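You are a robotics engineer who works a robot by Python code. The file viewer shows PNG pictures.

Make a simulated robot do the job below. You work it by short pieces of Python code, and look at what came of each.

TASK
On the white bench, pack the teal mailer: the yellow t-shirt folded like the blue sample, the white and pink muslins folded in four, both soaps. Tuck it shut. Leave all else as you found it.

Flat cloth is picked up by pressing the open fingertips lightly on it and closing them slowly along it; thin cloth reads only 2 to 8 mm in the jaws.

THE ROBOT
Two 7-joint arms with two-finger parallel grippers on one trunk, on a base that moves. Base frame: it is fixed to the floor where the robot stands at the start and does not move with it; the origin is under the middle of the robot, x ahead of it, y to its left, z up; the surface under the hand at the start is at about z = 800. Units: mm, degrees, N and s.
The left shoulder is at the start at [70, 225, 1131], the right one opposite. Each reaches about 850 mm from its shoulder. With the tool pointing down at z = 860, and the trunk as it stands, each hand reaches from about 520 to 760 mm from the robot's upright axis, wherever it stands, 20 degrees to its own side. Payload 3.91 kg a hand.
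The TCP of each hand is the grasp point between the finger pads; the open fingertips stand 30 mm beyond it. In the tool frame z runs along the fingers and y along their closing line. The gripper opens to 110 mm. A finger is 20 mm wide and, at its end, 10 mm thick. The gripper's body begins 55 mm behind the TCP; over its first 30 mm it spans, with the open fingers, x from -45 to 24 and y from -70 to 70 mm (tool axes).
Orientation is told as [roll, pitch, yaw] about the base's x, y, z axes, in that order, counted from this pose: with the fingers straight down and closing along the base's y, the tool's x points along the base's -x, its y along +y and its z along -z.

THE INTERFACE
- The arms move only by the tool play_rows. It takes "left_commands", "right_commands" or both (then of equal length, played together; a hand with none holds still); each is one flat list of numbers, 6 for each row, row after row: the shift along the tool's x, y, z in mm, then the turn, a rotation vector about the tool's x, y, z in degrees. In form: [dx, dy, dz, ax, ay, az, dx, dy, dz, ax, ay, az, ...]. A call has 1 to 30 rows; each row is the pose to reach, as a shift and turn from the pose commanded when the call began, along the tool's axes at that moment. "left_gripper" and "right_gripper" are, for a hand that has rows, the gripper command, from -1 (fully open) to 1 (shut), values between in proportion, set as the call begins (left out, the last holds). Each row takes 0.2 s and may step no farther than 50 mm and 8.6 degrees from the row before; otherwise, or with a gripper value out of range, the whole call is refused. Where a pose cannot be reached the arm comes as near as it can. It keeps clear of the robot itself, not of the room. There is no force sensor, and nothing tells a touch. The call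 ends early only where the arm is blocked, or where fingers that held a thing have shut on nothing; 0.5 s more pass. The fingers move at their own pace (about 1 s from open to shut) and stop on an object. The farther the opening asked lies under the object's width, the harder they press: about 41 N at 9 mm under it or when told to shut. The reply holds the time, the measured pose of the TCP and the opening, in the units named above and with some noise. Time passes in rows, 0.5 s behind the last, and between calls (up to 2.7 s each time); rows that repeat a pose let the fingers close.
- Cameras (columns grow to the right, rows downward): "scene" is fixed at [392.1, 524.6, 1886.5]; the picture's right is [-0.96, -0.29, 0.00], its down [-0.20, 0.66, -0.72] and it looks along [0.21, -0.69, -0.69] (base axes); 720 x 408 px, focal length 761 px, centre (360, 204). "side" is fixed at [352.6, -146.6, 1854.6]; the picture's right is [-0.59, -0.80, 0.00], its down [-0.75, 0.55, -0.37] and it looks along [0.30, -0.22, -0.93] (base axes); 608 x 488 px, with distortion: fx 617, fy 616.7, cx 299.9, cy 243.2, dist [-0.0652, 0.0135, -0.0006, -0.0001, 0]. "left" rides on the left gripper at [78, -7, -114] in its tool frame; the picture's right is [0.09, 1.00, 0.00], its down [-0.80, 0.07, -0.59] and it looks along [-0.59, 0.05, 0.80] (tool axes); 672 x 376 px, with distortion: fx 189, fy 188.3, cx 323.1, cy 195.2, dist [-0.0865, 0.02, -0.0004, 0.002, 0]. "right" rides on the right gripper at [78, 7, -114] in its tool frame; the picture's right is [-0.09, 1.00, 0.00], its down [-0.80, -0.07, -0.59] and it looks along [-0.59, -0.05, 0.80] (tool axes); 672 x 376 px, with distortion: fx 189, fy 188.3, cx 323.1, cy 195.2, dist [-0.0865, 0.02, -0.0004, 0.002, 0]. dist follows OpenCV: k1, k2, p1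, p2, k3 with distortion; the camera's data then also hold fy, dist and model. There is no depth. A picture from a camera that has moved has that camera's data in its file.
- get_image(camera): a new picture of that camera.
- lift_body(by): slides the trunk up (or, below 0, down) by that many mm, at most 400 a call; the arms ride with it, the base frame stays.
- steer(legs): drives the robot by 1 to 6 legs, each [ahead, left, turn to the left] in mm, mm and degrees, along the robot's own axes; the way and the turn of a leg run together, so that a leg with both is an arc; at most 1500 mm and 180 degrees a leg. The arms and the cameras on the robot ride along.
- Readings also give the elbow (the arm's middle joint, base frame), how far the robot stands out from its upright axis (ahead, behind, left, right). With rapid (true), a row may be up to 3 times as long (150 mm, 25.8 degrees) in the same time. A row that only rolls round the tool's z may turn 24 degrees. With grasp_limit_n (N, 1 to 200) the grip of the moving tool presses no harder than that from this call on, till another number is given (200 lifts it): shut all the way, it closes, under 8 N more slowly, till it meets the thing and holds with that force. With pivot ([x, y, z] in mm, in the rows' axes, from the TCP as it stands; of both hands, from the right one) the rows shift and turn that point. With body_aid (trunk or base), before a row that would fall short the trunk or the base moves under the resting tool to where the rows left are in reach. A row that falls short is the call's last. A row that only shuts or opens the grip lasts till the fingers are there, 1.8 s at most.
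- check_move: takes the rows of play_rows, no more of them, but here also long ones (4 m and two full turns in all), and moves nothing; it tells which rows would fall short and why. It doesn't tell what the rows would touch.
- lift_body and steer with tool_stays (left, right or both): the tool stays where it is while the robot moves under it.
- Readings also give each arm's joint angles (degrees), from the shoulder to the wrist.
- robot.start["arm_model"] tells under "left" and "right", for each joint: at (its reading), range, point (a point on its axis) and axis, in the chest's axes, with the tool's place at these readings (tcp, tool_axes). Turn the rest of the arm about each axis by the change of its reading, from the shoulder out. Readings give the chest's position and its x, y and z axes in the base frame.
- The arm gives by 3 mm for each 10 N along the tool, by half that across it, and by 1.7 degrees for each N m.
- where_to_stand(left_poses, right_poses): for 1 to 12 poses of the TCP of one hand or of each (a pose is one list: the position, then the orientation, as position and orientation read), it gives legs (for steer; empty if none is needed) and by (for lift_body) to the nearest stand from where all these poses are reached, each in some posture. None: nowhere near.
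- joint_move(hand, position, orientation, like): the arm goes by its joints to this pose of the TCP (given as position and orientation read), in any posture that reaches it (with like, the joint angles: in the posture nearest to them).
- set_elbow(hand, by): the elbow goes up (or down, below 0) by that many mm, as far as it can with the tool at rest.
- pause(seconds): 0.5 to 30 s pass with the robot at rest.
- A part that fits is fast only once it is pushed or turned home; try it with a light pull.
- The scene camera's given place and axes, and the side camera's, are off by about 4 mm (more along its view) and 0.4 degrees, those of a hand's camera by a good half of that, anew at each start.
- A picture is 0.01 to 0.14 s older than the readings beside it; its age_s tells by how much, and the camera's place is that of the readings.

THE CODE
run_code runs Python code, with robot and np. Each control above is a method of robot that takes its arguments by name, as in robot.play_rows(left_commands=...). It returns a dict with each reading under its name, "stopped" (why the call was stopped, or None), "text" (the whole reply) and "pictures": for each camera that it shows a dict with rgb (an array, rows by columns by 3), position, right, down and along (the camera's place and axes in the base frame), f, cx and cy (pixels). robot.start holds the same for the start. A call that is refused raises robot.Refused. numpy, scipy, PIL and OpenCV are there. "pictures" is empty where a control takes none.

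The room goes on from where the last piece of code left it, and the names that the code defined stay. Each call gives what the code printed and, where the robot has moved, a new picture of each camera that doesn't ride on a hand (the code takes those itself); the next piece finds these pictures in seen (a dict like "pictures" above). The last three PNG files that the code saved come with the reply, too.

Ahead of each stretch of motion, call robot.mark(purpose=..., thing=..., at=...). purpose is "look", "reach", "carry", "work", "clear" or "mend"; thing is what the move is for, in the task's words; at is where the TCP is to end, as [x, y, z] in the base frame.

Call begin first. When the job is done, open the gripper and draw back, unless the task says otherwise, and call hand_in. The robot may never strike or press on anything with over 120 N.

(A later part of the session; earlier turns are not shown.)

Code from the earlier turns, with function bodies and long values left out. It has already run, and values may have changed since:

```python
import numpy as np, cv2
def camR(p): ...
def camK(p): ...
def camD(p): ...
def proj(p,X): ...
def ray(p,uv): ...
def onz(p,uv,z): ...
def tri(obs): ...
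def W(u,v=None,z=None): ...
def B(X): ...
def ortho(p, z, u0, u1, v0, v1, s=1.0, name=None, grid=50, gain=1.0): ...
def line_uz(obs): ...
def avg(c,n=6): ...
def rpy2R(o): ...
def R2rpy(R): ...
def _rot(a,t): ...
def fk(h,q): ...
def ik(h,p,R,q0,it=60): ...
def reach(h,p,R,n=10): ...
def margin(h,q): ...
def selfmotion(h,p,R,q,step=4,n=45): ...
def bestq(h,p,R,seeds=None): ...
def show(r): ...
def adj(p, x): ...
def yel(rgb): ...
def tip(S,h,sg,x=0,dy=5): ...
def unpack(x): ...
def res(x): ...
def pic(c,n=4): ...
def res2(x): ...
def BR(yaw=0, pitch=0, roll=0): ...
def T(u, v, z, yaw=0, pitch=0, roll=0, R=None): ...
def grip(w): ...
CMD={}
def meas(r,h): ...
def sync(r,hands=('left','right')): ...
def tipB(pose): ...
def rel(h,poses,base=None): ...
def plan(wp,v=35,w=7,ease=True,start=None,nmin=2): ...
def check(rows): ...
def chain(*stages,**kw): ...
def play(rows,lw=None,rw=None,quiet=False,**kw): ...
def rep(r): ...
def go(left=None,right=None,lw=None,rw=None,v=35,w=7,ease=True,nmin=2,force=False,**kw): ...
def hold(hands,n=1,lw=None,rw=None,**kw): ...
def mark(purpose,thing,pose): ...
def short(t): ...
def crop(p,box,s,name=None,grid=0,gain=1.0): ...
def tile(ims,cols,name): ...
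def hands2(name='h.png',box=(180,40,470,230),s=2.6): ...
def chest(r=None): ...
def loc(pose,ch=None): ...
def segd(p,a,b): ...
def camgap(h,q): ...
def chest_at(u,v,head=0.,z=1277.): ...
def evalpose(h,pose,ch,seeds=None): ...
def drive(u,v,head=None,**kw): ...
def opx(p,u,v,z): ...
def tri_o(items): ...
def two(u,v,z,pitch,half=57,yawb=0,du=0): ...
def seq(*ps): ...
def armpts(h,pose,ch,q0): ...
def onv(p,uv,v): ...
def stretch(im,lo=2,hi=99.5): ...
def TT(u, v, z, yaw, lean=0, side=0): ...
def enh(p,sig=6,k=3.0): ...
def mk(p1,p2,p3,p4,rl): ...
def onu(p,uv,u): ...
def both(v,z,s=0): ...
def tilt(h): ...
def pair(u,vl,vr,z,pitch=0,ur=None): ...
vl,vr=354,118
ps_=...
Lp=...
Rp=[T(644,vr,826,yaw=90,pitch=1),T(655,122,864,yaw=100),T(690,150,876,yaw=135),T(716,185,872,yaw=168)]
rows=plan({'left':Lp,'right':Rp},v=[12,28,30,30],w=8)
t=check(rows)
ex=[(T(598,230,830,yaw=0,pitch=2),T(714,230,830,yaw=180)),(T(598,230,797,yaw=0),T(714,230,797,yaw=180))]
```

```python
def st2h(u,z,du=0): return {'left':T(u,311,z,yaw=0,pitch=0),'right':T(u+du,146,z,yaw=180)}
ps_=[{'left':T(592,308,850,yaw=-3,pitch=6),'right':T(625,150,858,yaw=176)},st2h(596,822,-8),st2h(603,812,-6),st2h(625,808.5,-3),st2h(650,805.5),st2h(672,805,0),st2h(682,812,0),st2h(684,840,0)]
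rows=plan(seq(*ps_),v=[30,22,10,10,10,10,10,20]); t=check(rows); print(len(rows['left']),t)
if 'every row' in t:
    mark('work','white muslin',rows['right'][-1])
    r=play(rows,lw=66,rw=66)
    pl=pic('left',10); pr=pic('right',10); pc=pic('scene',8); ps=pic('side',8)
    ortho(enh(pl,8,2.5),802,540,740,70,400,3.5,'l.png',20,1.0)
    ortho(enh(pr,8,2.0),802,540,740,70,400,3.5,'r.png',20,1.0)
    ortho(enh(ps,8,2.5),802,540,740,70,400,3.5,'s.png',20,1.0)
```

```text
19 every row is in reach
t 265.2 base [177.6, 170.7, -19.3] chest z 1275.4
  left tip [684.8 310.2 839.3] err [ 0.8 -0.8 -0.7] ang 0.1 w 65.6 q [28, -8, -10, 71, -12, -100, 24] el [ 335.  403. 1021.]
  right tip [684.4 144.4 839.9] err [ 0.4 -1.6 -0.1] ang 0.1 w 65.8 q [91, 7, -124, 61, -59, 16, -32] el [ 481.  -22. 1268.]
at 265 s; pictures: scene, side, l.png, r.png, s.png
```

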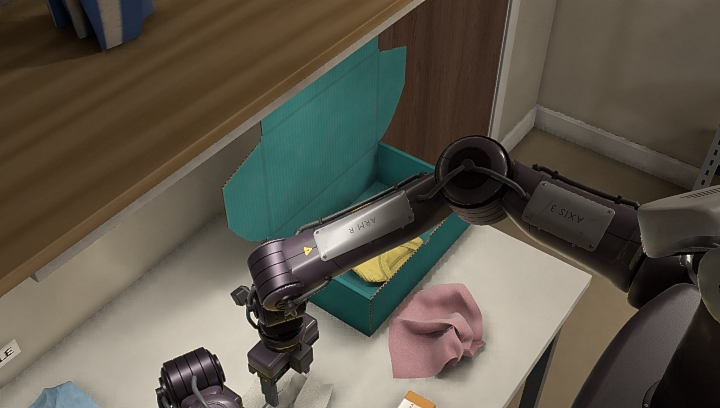

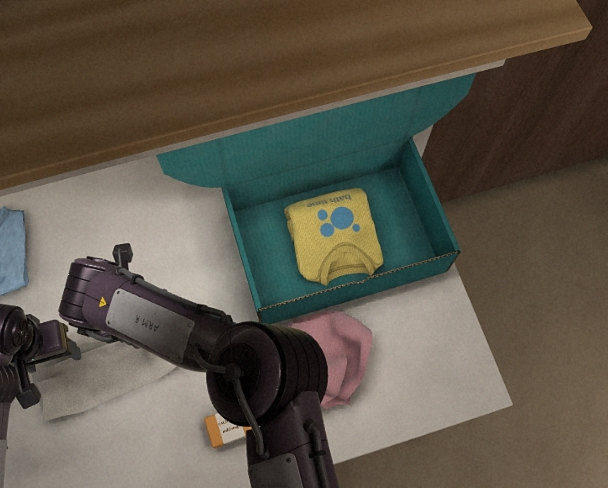

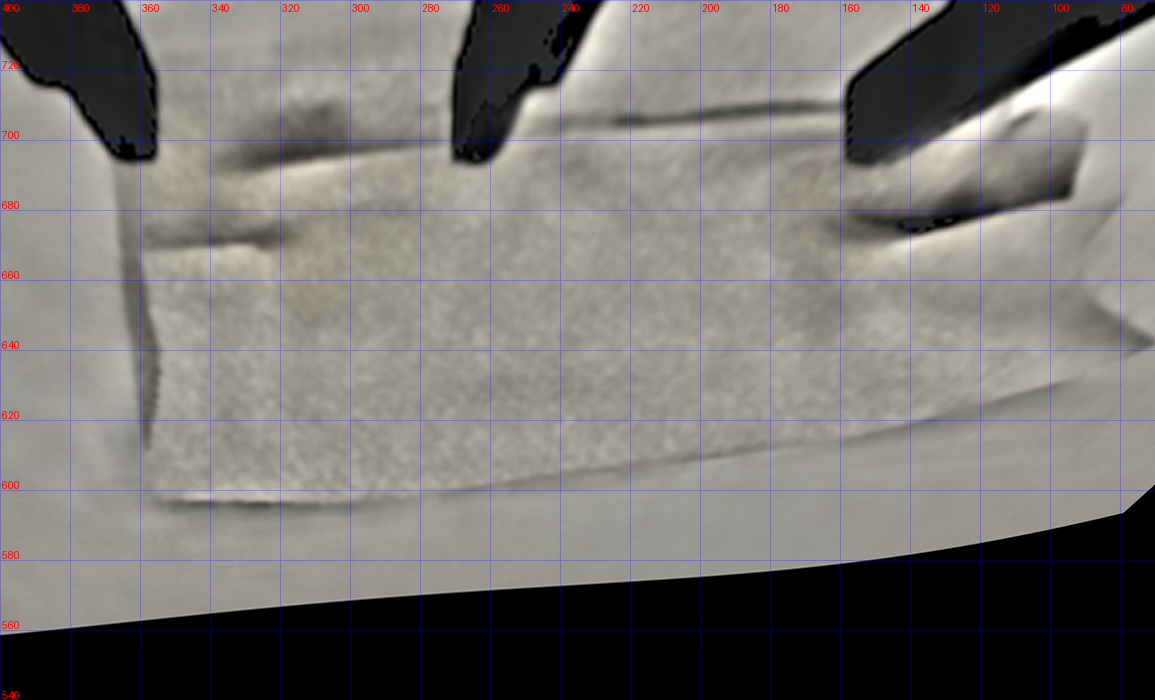

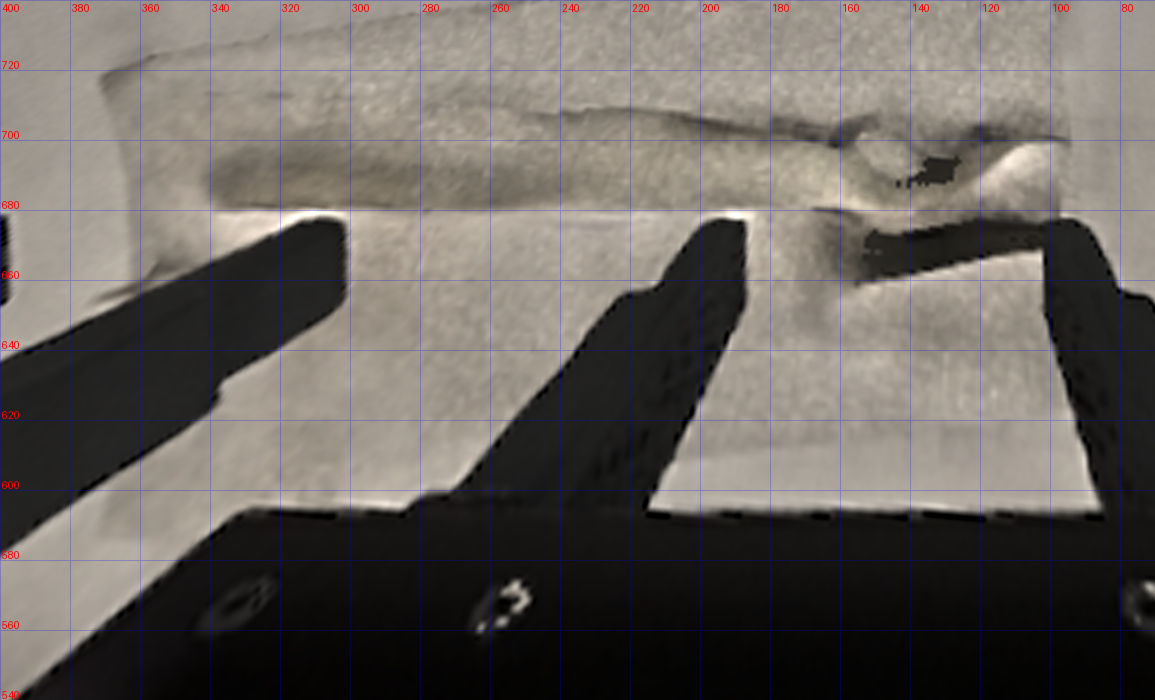

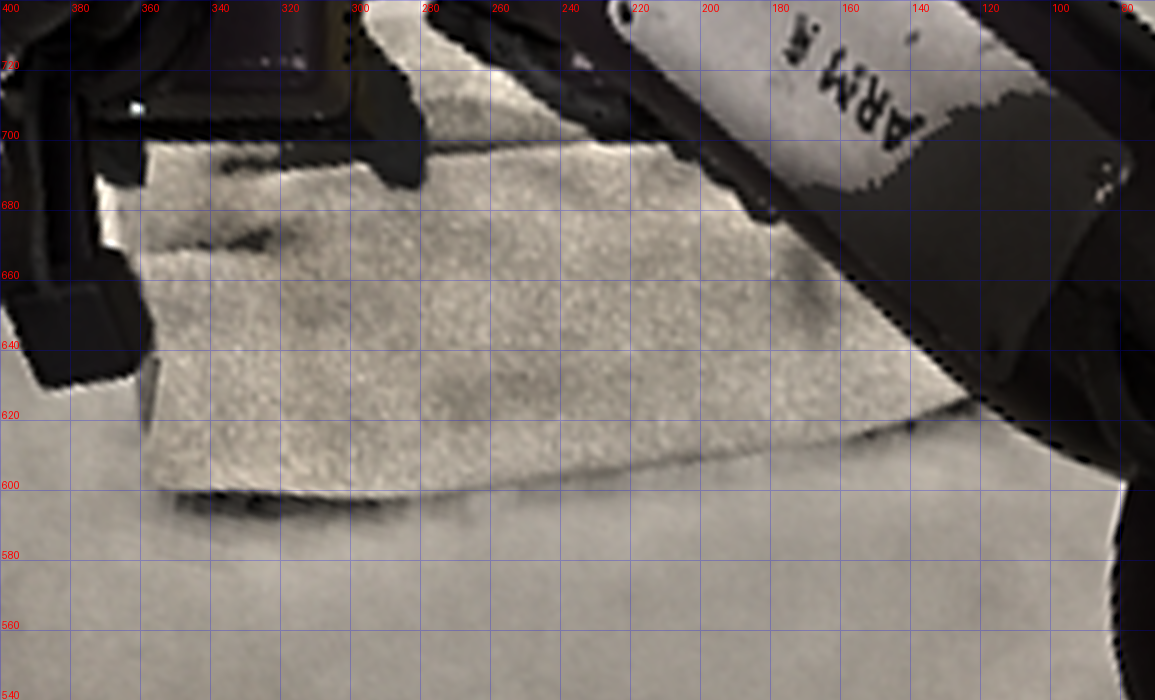

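```python
pl=pic('left',14); pr=pic('right',14); pc=pic('scene',10)
ortho(enh(pr,8,2.0),802,590,790,70,400,4,'r.png',20,1.0)
crop(enh(pr,8,1.5),(130,70,400,225),5,'l.png',20,1.0)
crop(enh(pc,8,2.0),(230,350,350,408),10,'s.png',10,1.0)
```

```text
at 265 s; pictures: r.png, l.png, s.png
```

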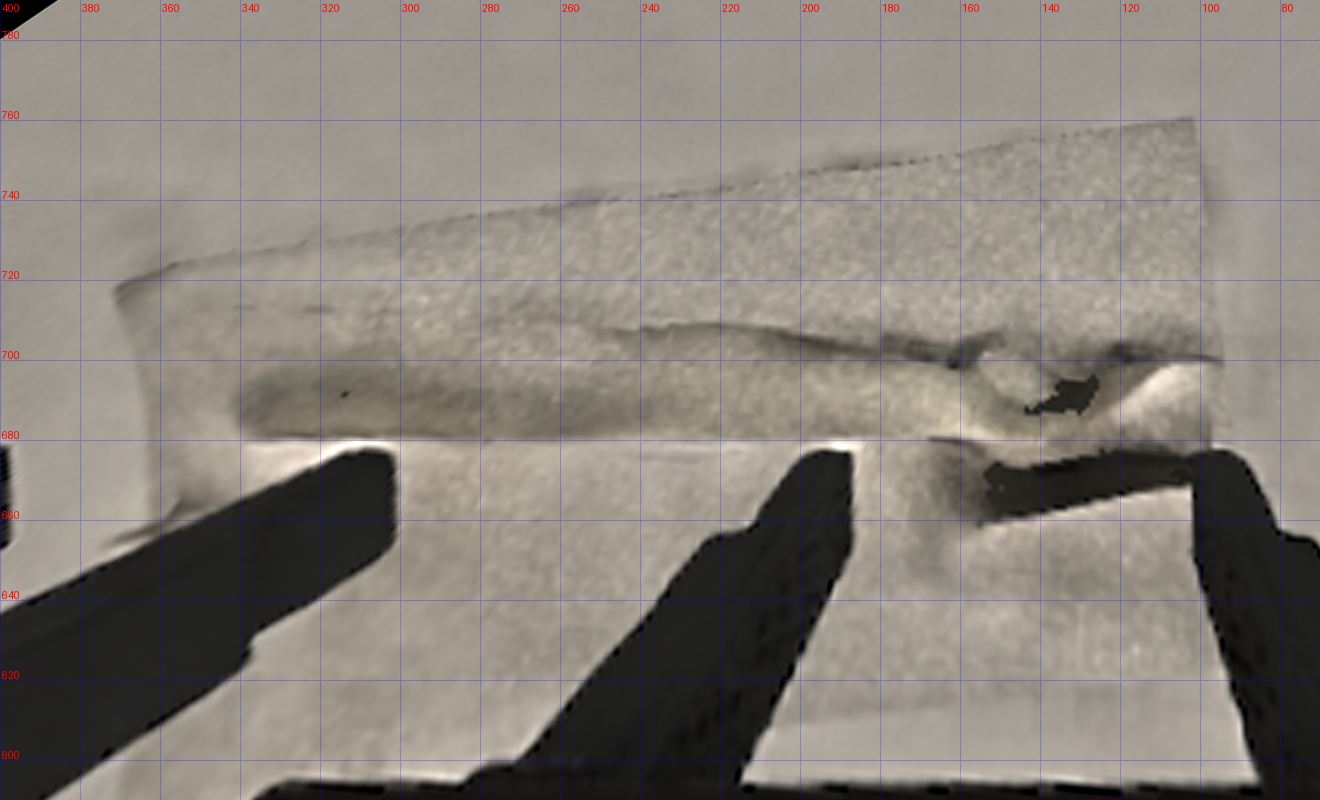

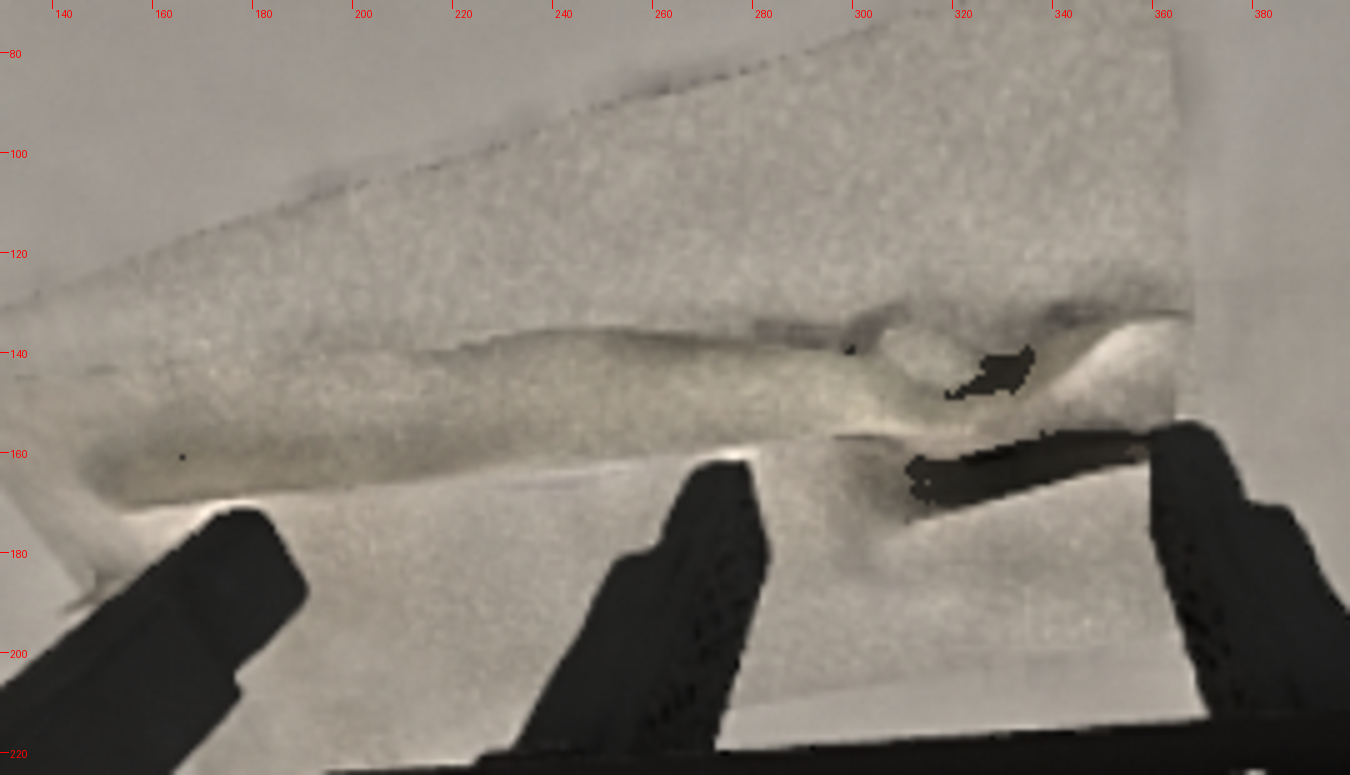

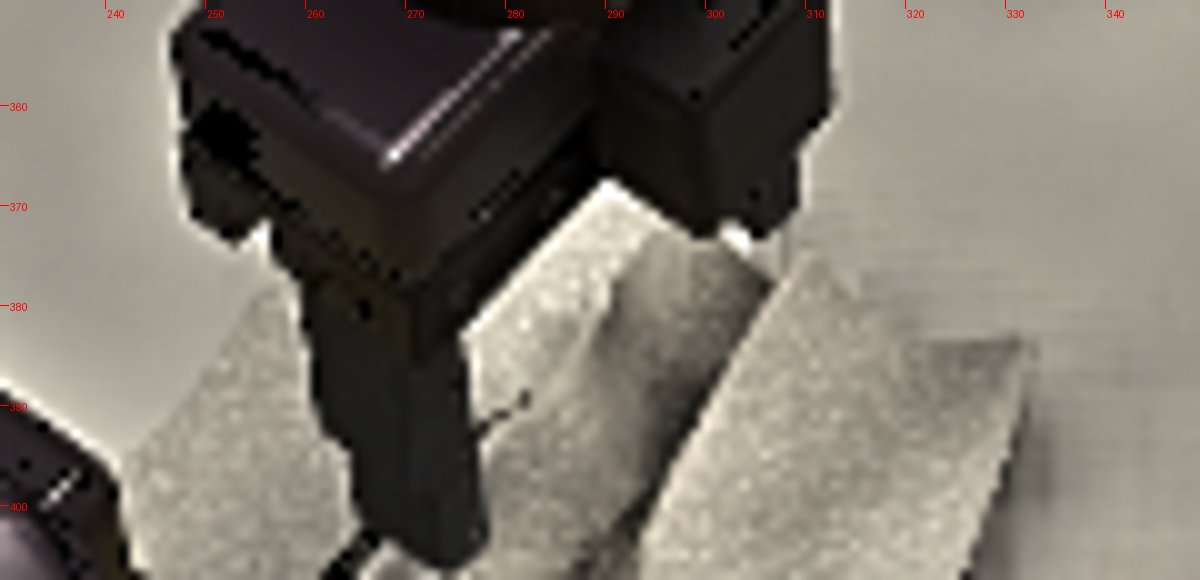

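```python
Lp=[T(660,325,850,yaw=-30,pitch=8),T(625,343,848,yaw=-68,pitch=6),T(607,347,838,yaw=-90,pitch=2)]
Rp=[T(672,132,852,yaw=152),T(652,116,850,yaw=118),T(640,111,838,yaw=98)]
rows=plan({'left':Lp,'right':Rp},v=30,w=8); t=check(rows); print(len(rows['left']),t)
if 'every row' in t:
    mark('mend','white muslin',Rp[-1])
    r=play(rows,lw=34,rw=34)
    pl2=pic('left',10); pr2=pic('right',10); pc=pic('scene',8); ps=pic('side',8)
    a=ortho(enh(pl2,8,2.5),802,560,770,270,400,4,None,20,1.0)
    b=ortho(enh(pr2,8,2.0),802,560,770,60,190,4,None,20,1.0)
    tile([a,b],2,'l.png')
    ortho(enh(ps,8,2.5),802,560,780,70,400,3.5,'s.png',20,1.0)
```

```text
13 left hand would fall short: row 5, 6, 7, 8, 9, 10, 11, 12, 13 (row 5: the arm would meet the robot's body; short by 4.0 mm and 4.0 degrees; another posture of the arm reaches the last pose; with body_aid the robot looks for a place from which the rows are in reach)
at 265 s; pictures: scene, side
```

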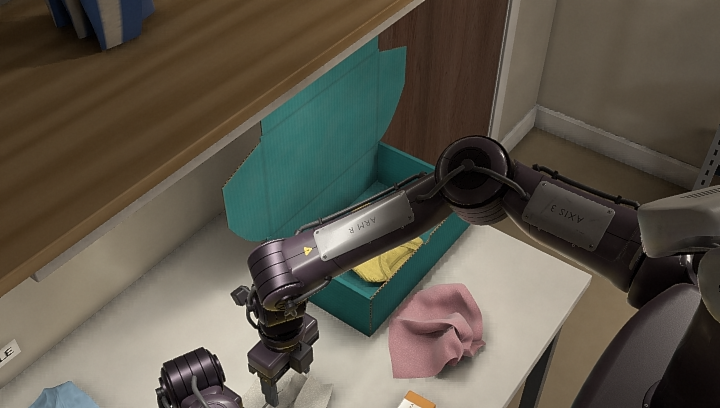

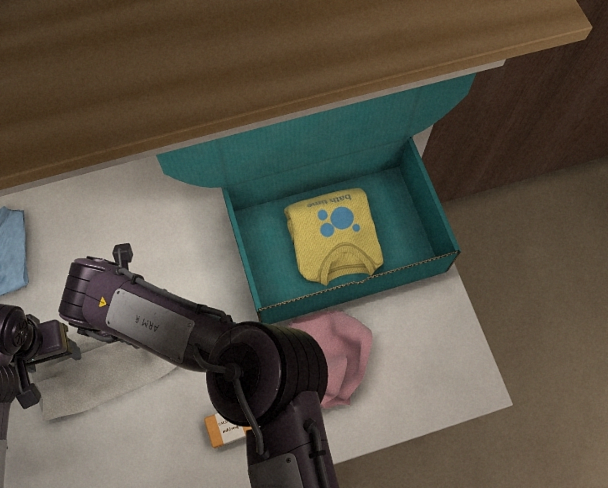

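```python
Lp=[T(668,325,850,yaw=-22,pitch=17),T(630,343,848,yaw=-62,pitch=14),T(607,347,838,yaw=-90,pitch=2)]
rows=plan({'left':Lp,'right':Rp},v=30,w=8); t=check(rows); print(len(rows['left']),t)
if 'every row' in t:
    mark('mend','white muslin',Rp[-1])
    r=play(rows,lw=34,rw=34)
    pl2=pic('left',10); pr2=pic('right',10); pc=pic('scene',8); ps=pic('side',8)
    a=ortho(enh(pl2,8,2.5),802,560,770,270,400,4,None,20,1.0)
    b=ortho(enh(pr2,8,2.0),802,560,770,60,190,4,None,20,1.0)
    tile([a,b],2,'l.png')
    ortho(enh(ps,8,2.5),802,560,780,70,400,3.5,'s.png',20,1.0)
```

```text
14 left hand would fall short: row 12 (row 12: the arm would meet the robot's body; short by 2.0 mm and 4.0 degrees; another posture of the arm reaches the last pose; with body_aid the robot looks for a place from which the rows are in reach)
at 265 s; pictures: scene, side
```

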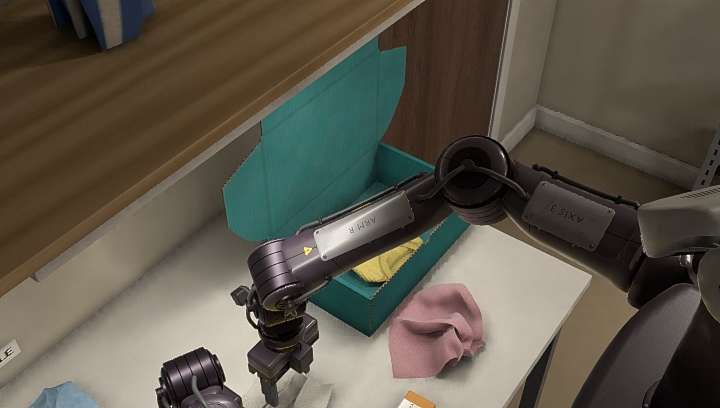

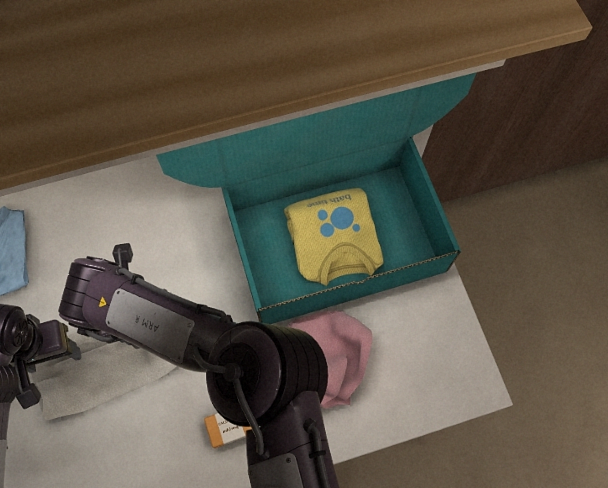

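```python
Lp=[T(668,325,850,yaw=-22,pitch=17),T(630,343,848,yaw=-66,pitch=17),T(608,347,838,yaw=-90,pitch=7)]
rows=plan({'left':Lp,'right':Rp},v=30,w=8); t=check(rows); print(len(rows['left']),t)
if 'every row' in t:
    mark('mend','white muslin',Rp[-1])
    r=play(rows,lw=34,rw=34)
    pl2=pic('left',10); pr2=pic('right',10); pc=pic('scene',8); ps=pic('side',8)
    a=ortho(enh(pl2,8,2.5),802,560,770,270,400,4,None,20,1.0)
    b=ortho(enh(pr2,8,2.0),802,560,770,60,190,4,None,20,1.0)
    tile([a,b],2,'l.png')
    ortho(enh(ps,8,2.5),802,560,780,70,400,3.5,'s.png',20,1.0)
```

```text
14 every row is in reach
t 270.0 base [177.6, 170.7, -19.3] chest z 1275.9
  left tip [608.4 346.1 838.1] err [ 0.4 -0.9  0.1] ang 0.3 w 33.7 q [8, -5, -6, 97, -31, -99, -53] el [240. 419. 983.]
  right tip [639.9 110.7 837.1] err [-0.1 -0.3 -0.9] ang 0.1 w 33.8 q [82, 21, -106, 74, -70, -2, 45] el [ 464.  -94. 1233.]
at 270 s; pictures: scene, side, l.png, s.png
```

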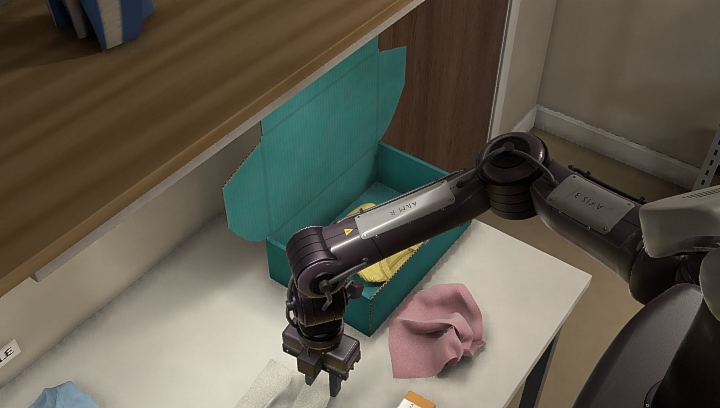

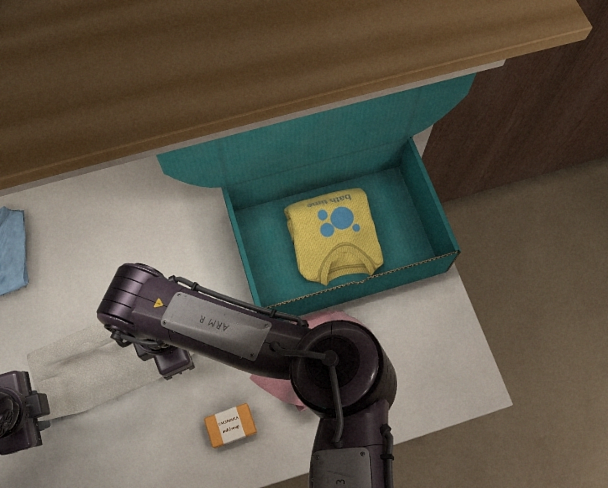

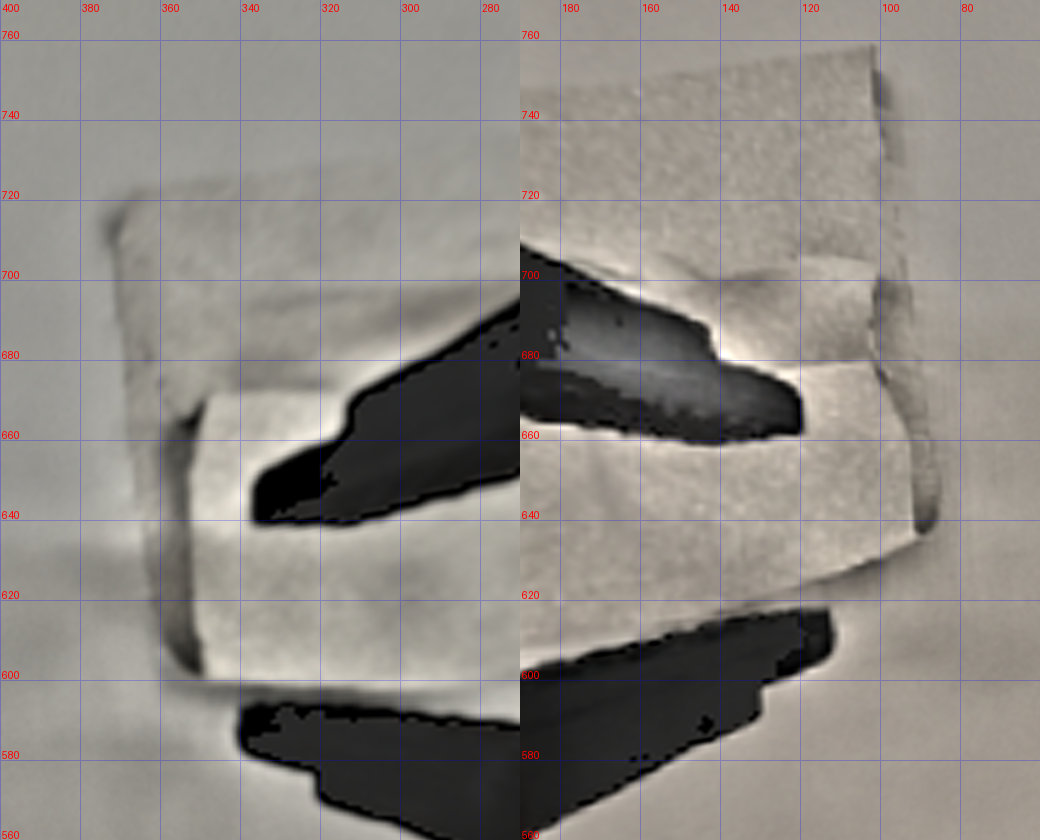

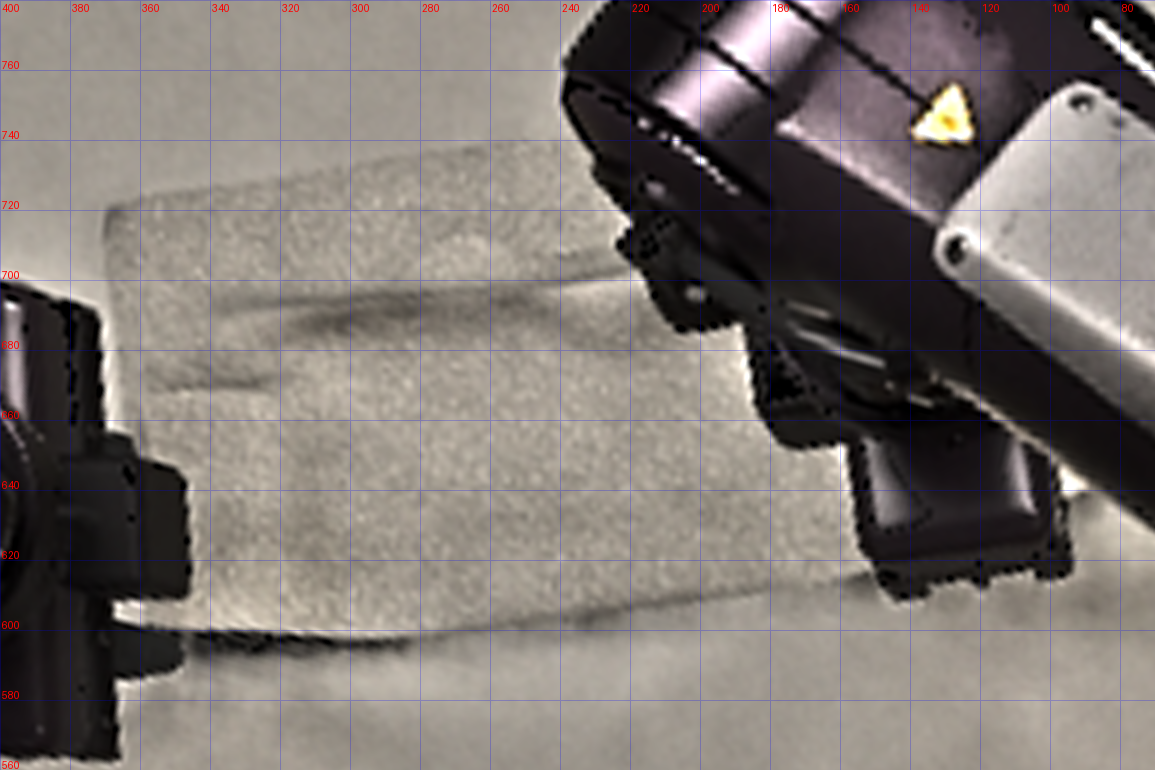

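```python
Lp=[T(609,345,815,yaw=-90,pitch=1),T(609,345,802.3,yaw=-90,pitch=0)]
Rp=[T(639,104,815,yaw=103),T(639,104,802.8,yaw=103)]
mark('mend','white muslin',Rp[-1])
r=go(left=Lp,right=Rp,v=[18,8])
r=hold(['left','right'],6,lw=0,rw=0,grasp_limit_n=7)
pl=pic('left',8); pr=pic('right',8)
a=crop(enh(pl,8,2.0),(260,120,470,225),4,'l.png',20,1.0)
b=crop(enh(pr,8,2.0),(170,120,380,225),4,'r.png',20,1.0)
tile([a,b],2,'l.png')
```

```text
t 271.4 base [177.6, 170.7, -19.3] chest z 1275.9
  left tip [609.  344.2 802.3] err [-0.  -0.8  0. ] ang 0.2 w 33.7 q [12, -6, -5, 86, -30, -100, -54] el [261. 414. 988.]
  right tip [639.5 103.1 803. ] err [ 0.5 -0.9  0.2] ang 0.1 w 33.8 q [80, 21, -109, 70, -66, -2, 38] el [ 463.  -91. 1218.]
t 274.7 base [177.6, 170.7, -19.3] chest z 1275.9
  left tip [609.4 344.3 802.5] err [ 0.4 -0.7  0.2] ang 0.3 w 2.4 q [12, -6, -4, 86, -30, -100, -55] el [261. 413. 989.]
  right tip [639.2 102.8 802.8] err [ 0.2 -1.2  0. ] ang 0.1 w 2.4 q [80, 21, -108, 71, -66, -2, 38] el [ 462.  -92. 1218.]
at 275 s; pictures: scene, side, r.png, l.png
```

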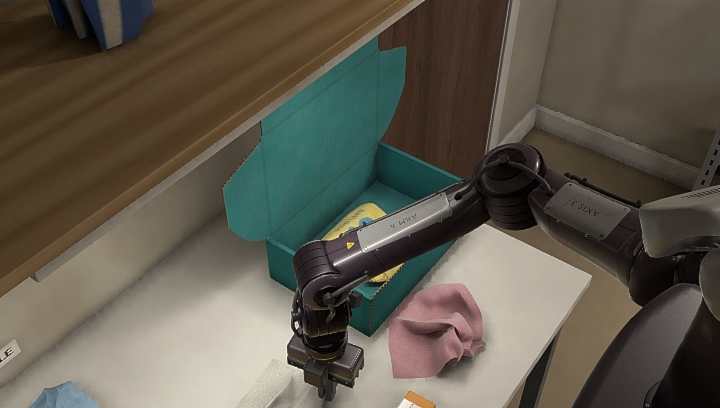

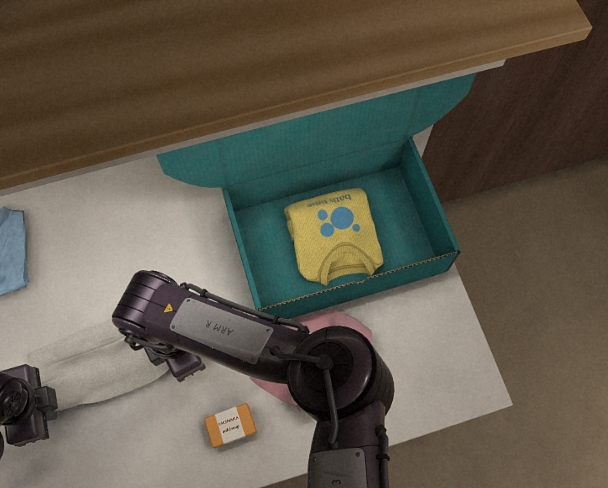

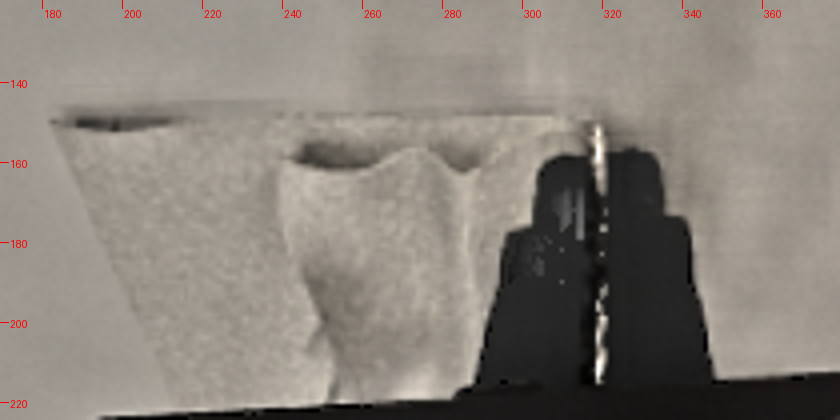

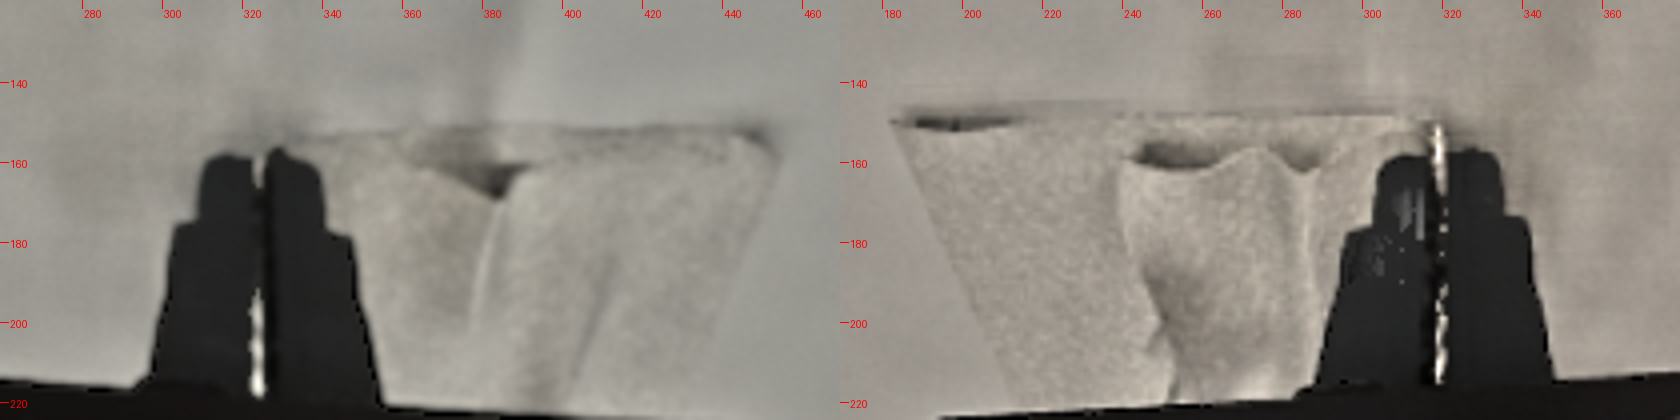

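```python
ps_=[{'left':T(612,345,815,yaw=-90),'right':T(641,104,815,yaw=102)},{'left':T(650,346,880,yaw=-90,pitch=6),'right':T(668,104,880,yaw=96,pitch=3)},pair(700,347,104,950,10)]
rows=plan(seq(*ps_),v=[8,24,26]); t=check(rows); print(len(rows['left']),t)
if 'every row' in t:
    mark('mend','white muslin',rows['right'][-1])
    r=play(rows,lw=0,rw=0,grasp_limit_n=22)
    robot.get_image(camera='left')
    pl=pic('left',10); pr=pic('right',10); pc=pic('scene',8)
    a=crop(enh(pl,8,2.0),(260,50,390,190),6,'l.png',20,1.0)
    b=crop(enh(pr,8,2.0),(270,50,400,190),6,'r.png',20,1.0)
    tile([a,b],2,'l.png')
    crop(enh(pc,8,2.0),(180,290,340,408),7,'r.png',20,1.0)
    for z in (940,900,860,830,810):
        print(z,'L',proj(pl,W(700,360,z)).round(0),'R',proj(pr,W(700,89,z)).round(0),'C',[proj(pc,W(700,v,z)).round(0).tolist() for v in (89,160,230)])
```

```text
10 every row is in reach
t 277.1 base [177.6, 170.7, -19.3] chest z 1275.3
  left tip [699.8 346.  949.9] err [-0.2 -1.  -0.1] ang 0.1 w 2.0 q [28, -10, -1, 88, -29, -109, -58] el [ 337.  395. 1025.]
  right tip [700.  103.2 949.8] err [-0.  -0.8 -0.2] ang 0.2 w 2.2 q [93, 25, -101, 78, -75, -4, 53] el [ 461. -112. 1285.]
940 L [323. 151.] R [320. 151.] C [[300.0, 319.0], [269.0, 350.0], [237.0, 382.0]]
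900 L [316. 135.] R [327. 135.] C [[301.0, 335.0], [271.0, 365.0], [240.0, 397.0]]
860 L [311. 124.] R [332. 124.] C [[302.0, 350.0], [273.0, 380.0], [243.0, 412.0]]
830 L [309. 117.] R [335. 117.] C [[303.0, 360.0], [275.0, 390.0], [245.0, 422.0]]
810 L [307. 114.] R [336. 114.] C [[303.0, 367.0], [275.0, 397.0], [246.0, 429.0]]
at 278 s; pictures: scene, side, l.png, r.png
```

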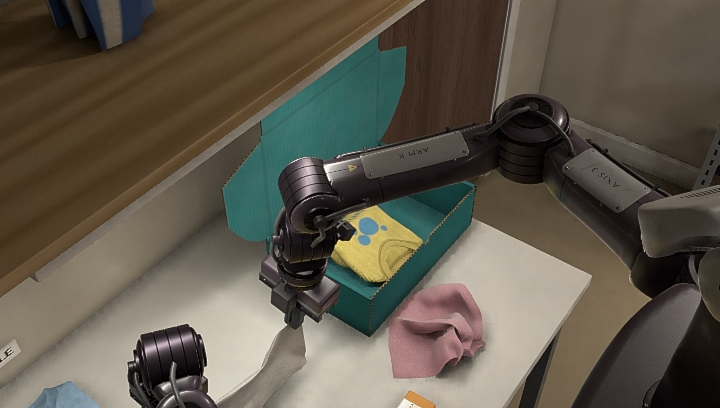

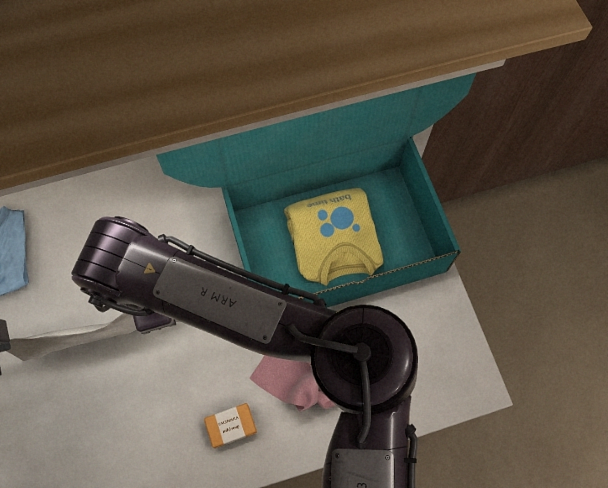

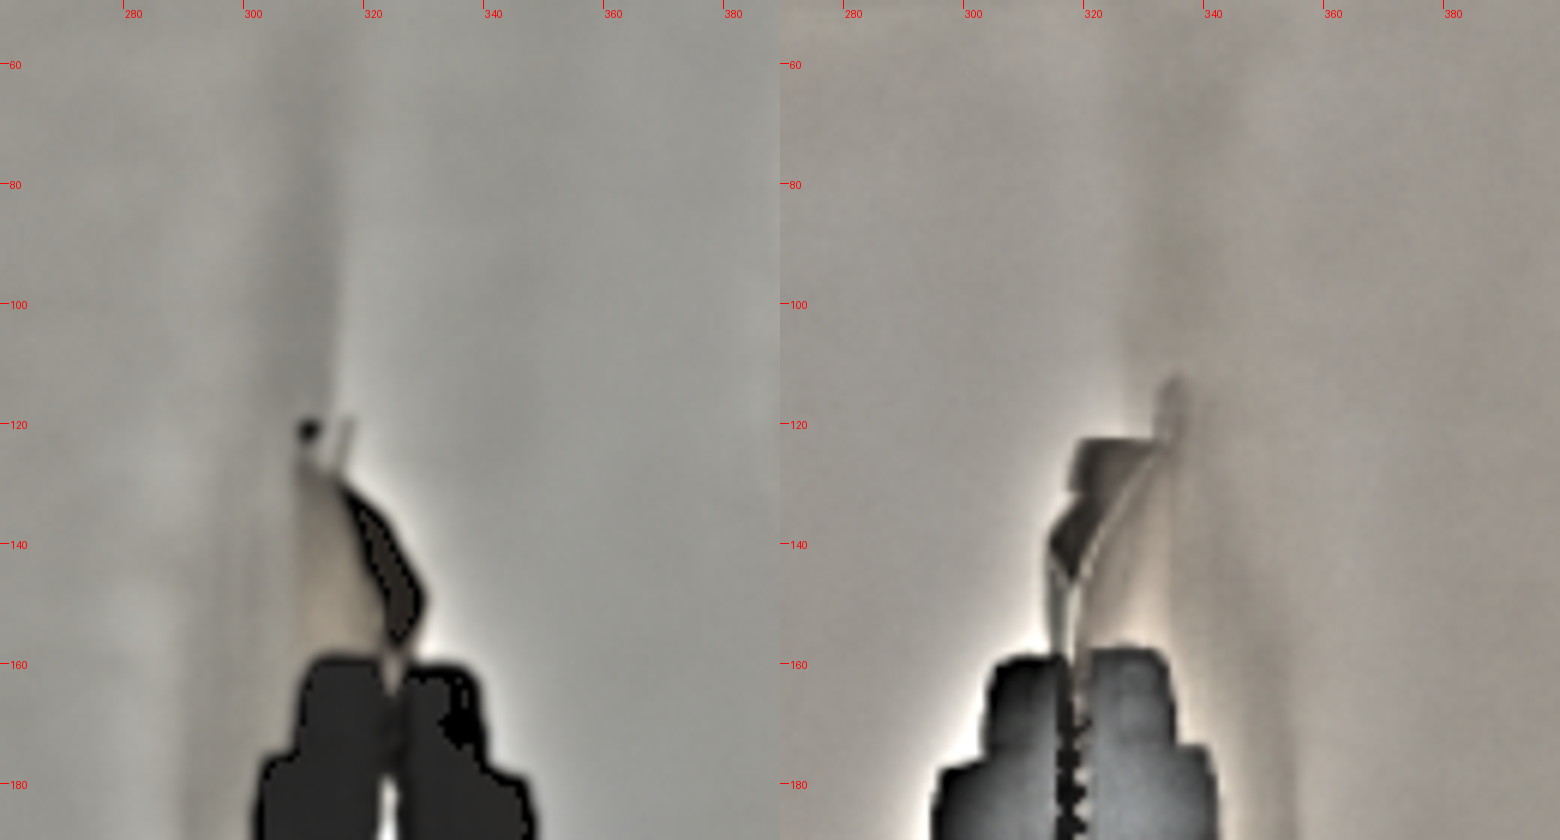

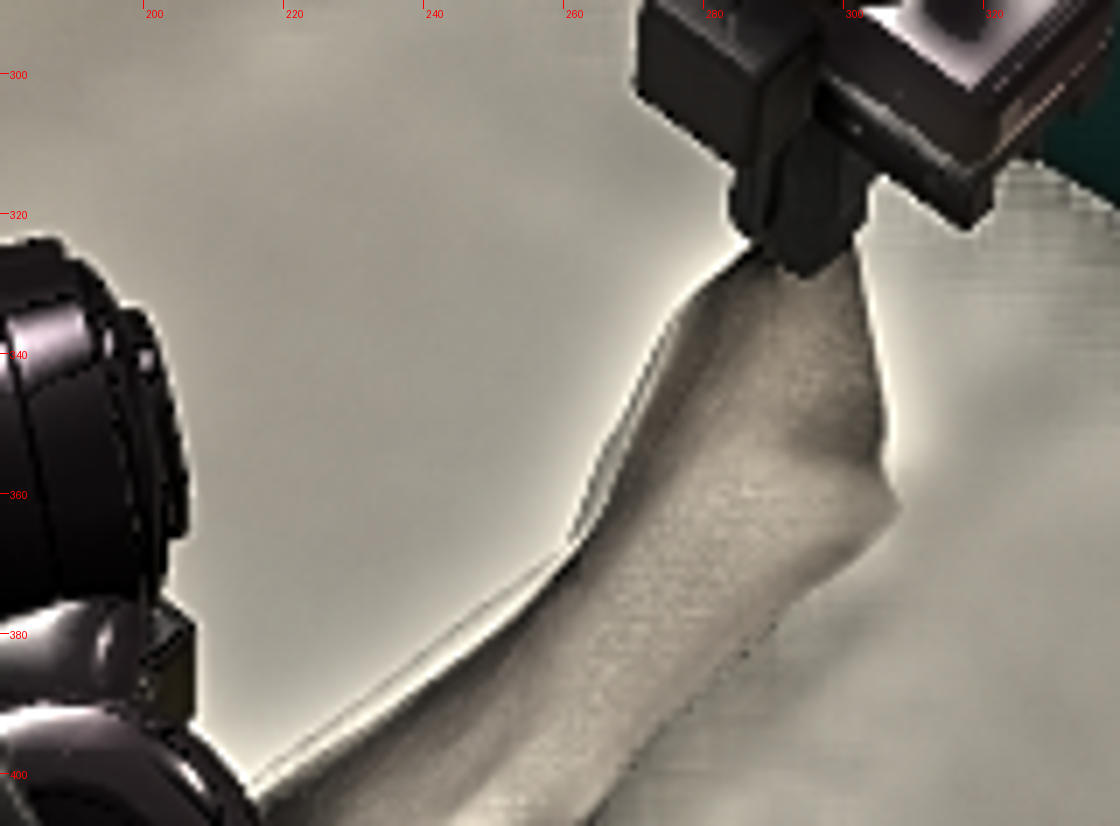

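```python
def rp(u,v,z,ang,half=121.5,pl_=0,pr_=0,rl=0,rr=0):
    # pair rotated by ang (deg, + = counter-clockwise) from side by side
    a=np.radians(ang); d=np.array([-np.sin(a),np.cos(a)])*half
    return {'left':T(u+d[0],v+d[1],z,yaw=-90+ang,pitch=pl_,roll=rl),'right':T(u-d[0],v-d[1],z,yaw=90+ang,pitch=pr_,roll=rr)}
for uc in (590,610):
  ps_=[rp(680,250,950,-22,pl_=12,pr_=10),rp(650,280,950,-45,pl_=12,pr_=10),rp(620,305,948,-68,pl_=12,pr_=10),rp(uc,322,938,-90,pl_=12,pr_=10),rp(uc,312,912,-90,pl_=10,pr_=8),rp(uc,245,858,-90,pl_=6,pr_=5),rp(uc,182,822,-90,pl_=3,pr_=3),rp(uc,170,812,-90,pl_=2,pr_=2)]
  rows=plan(seq(*ps_),v=[34,34,34,34,18,26,26,14]); t=check(rows); print(len(rows['left']),t)
```

```text
24 left hand would fall short: row 16 (row 16: the arm would meet the other arm; short by 11.0 mm and 1.0 degrees; no clear posture reaches the last pose from here; it does with the base 100.0 mm ahead and 0.0 to the left; it does with the tool turned by [-14.0, -6.0, 0.0] degrees about the base axes; with body_aid the robot looks for a place from which the rows are in reach)
right hand would fall short: row 12, 13, 14, 15, 16, 17, 18, 19, 20, 21 (row 12: joint 5, 7 at its end (1 is at the shoulder); short by 11.0 mm and 3.0 degrees; another posture of the arm reaches the last pose; with body_aid the robot looks for a place from which the rows are in reach)
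24 left hand would fall short: row 23, 24 (row 23: the arm would meet the robot's body; short by 4.0 mm and 0.0 degrees; the last pose is in reach with the trunk moved by -100.0 mm; with body_aid the robot looks for a place from which the rows are in reach)
right hand would fall short: row 12, 13, 14, 15, 16, 17, 18, 19, 20 (row 12: joint 5, 7 at its end (1 is at the shoulder); short by 8.0 mm and 3.0 degrees; another posture of the arm reaches the last pose; with body_aid the robot looks for a place from which the rows are in reach)
at 279 s; pictures: scene, side
```

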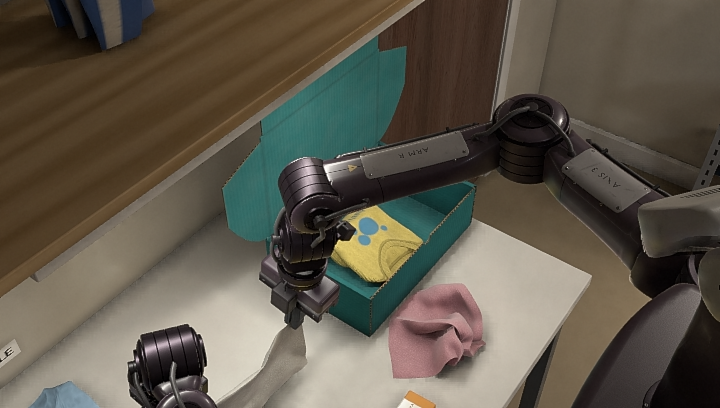

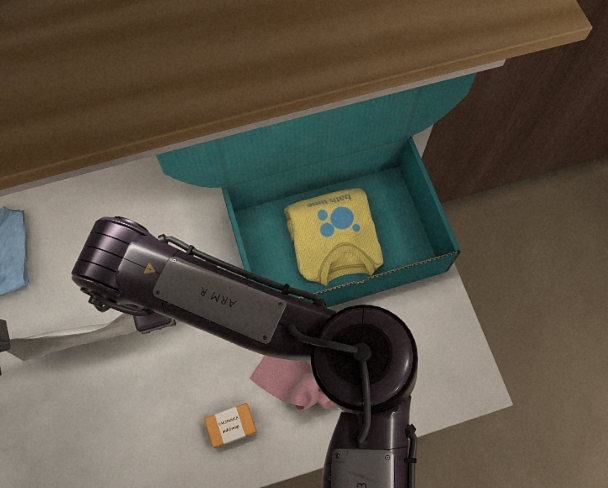

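```python
for uc,vc in ((600,226),(630,226),(600,250),(630,200)):
    uf=uc+58
    ps_=[pair(uf,vc+121,vc-121,815,2),pair(uf+5,vc+121,vc-121,850,4),
     {'left':T(uc+10,vc+105,866,yaw=-45,pitch=20),'right':T(uf+10,vc-85,870,yaw=135,pitch=3)},
     {'left':T(uc-45,vc+60,860,yaw=-8,pitch=12),'right':T(uf+8,vc-40,862,yaw=170,pitch=3)},
     rp(uc,vc,830,90,54,3,0),rp(uc,vc,797,90,54),rp(uc,vc,860,90,54,8,5),rp(uc,vc,930,70,54,20,14),rp(uc,vc,980,35,55,27,22),rp(uc,vc,1030,0,55,27,27)]
    rows=plan(seq(*ps_),v=45,w=8); t=check(rows); print(uc,vc,len(rows['left']),t)
```

```text
600 226 52 left hand would fall short: row 21, 22, 23, 24, 25, 26, 27, 28, 29, 30 (row 21: the arm would meet the robot's body; short by 4.0 mm and 2.0 degrees; another posture of the arm reaches the last pose; with body_aid the robot looks for a place from which the rows are in reach)
630 226 51 left hand would fall short: row 21, 22, 23, 24, 25, 26, 27, 28, 29, 30 (row 21: the arm would meet the robot's body; short by 5.0 mm and 2.0 degrees; another posture of the arm reaches the last pose; with body_aid the robot looks for a place from which the rows are in reach)
600 250 52 left hand would fall short: row 21, 22, 23, 24, 25, 26, 27, 28, 29, 30 (row 21: the arm would meet the robot's body; short by 5.0 mm and 2.0 degrees; another posture of the arm reaches the last pose; with body_aid the robot looks for a place from which the rows are in reach)
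630 200 51 left hand would fall short: row 21, 23, 24, 25, 26, 27, 28, 29, 30 (row 21: the arm would meet the robot's body; short by 6.0 mm and 3.0 degrees; another posture of the arm reaches the last pose; with body_aid the robot looks for a place from which the rows are in reach)
at 279 s; pictures: scene, side
```

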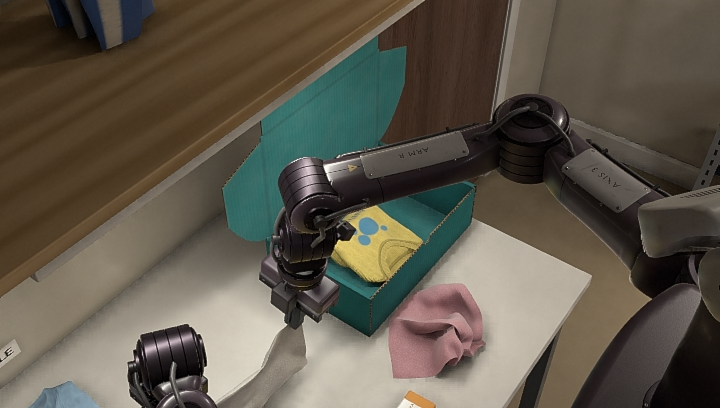

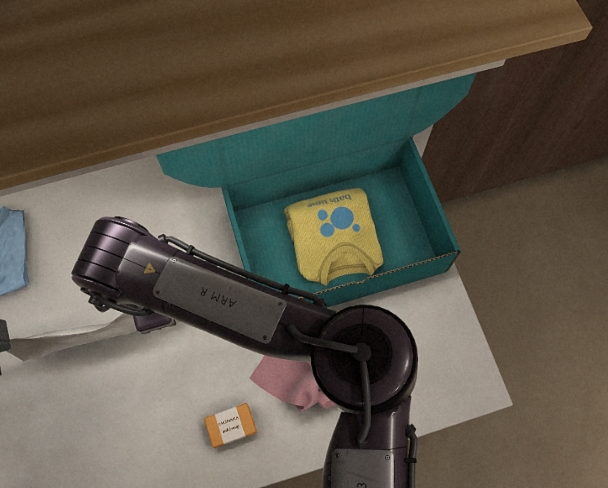

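```python
vl,vr=364,120
rows=plan(seq(pair(620,358,114,952,14),pair(560,vl,vr,945,16)),v=[28,20]); t=check(rows); print(len(rows['left']),t)
ps_=[pair(570,vl,vr,928,15),pair(590,vl,vr,908,13),pair(645,vl,vr,860,8),pair(695,vl,vr,822,2),pair(706,vl,vr,811,0)]
rows2=plan(seq(*ps_),v=[12,18,24,24,14],start={h:rows[h][-1] for h in rows})
allr={h:rows[h]+rows2[h] for h in rows}; t=check(allr); print(len(allr['left']),t)
if 'every row' in t:
    mark('work','white muslin',allr['right'][-1])
    r=play(allr)
    pl=pic('left',10); pr=pic('right',10); pc=pic('scene',8); ps=pic('side',8)
    a=ortho(enh(pl,8,2.5),802,550,740,280,420,4,None,20,1.0)
    b=ortho(enh(pr,8,2.0),802,550,740,70,210,4,None,20,1.0)
    tile([a,b],2,'l.png')
    a=ortho(enh(ps,8,2.5),802,540,760,70,420,3,'r.png',20,1.0)
```

```text
8 every row is in reach
20 every row is in reach
t 283.9 base [177.6, 170.7, -19.3] chest z 1275.6
  left tip [707.  362.6 813.4] err [ 1.  -1.4  2.4] ang 0.2 w 2.4 q [30, -4, -6, 64, -11, -94, -72] el [ 347.  422. 1027.]
  right tip [708.8 119.9 813.3] err [ 2.8 -0.1  2.3] ang 0.2 w 2.4 q [81, 6, -115, 45, -65, 11, 44] el [ 476.  -18. 1222.]
at 284 s; pictures: scene, side, l.png, r.png
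```

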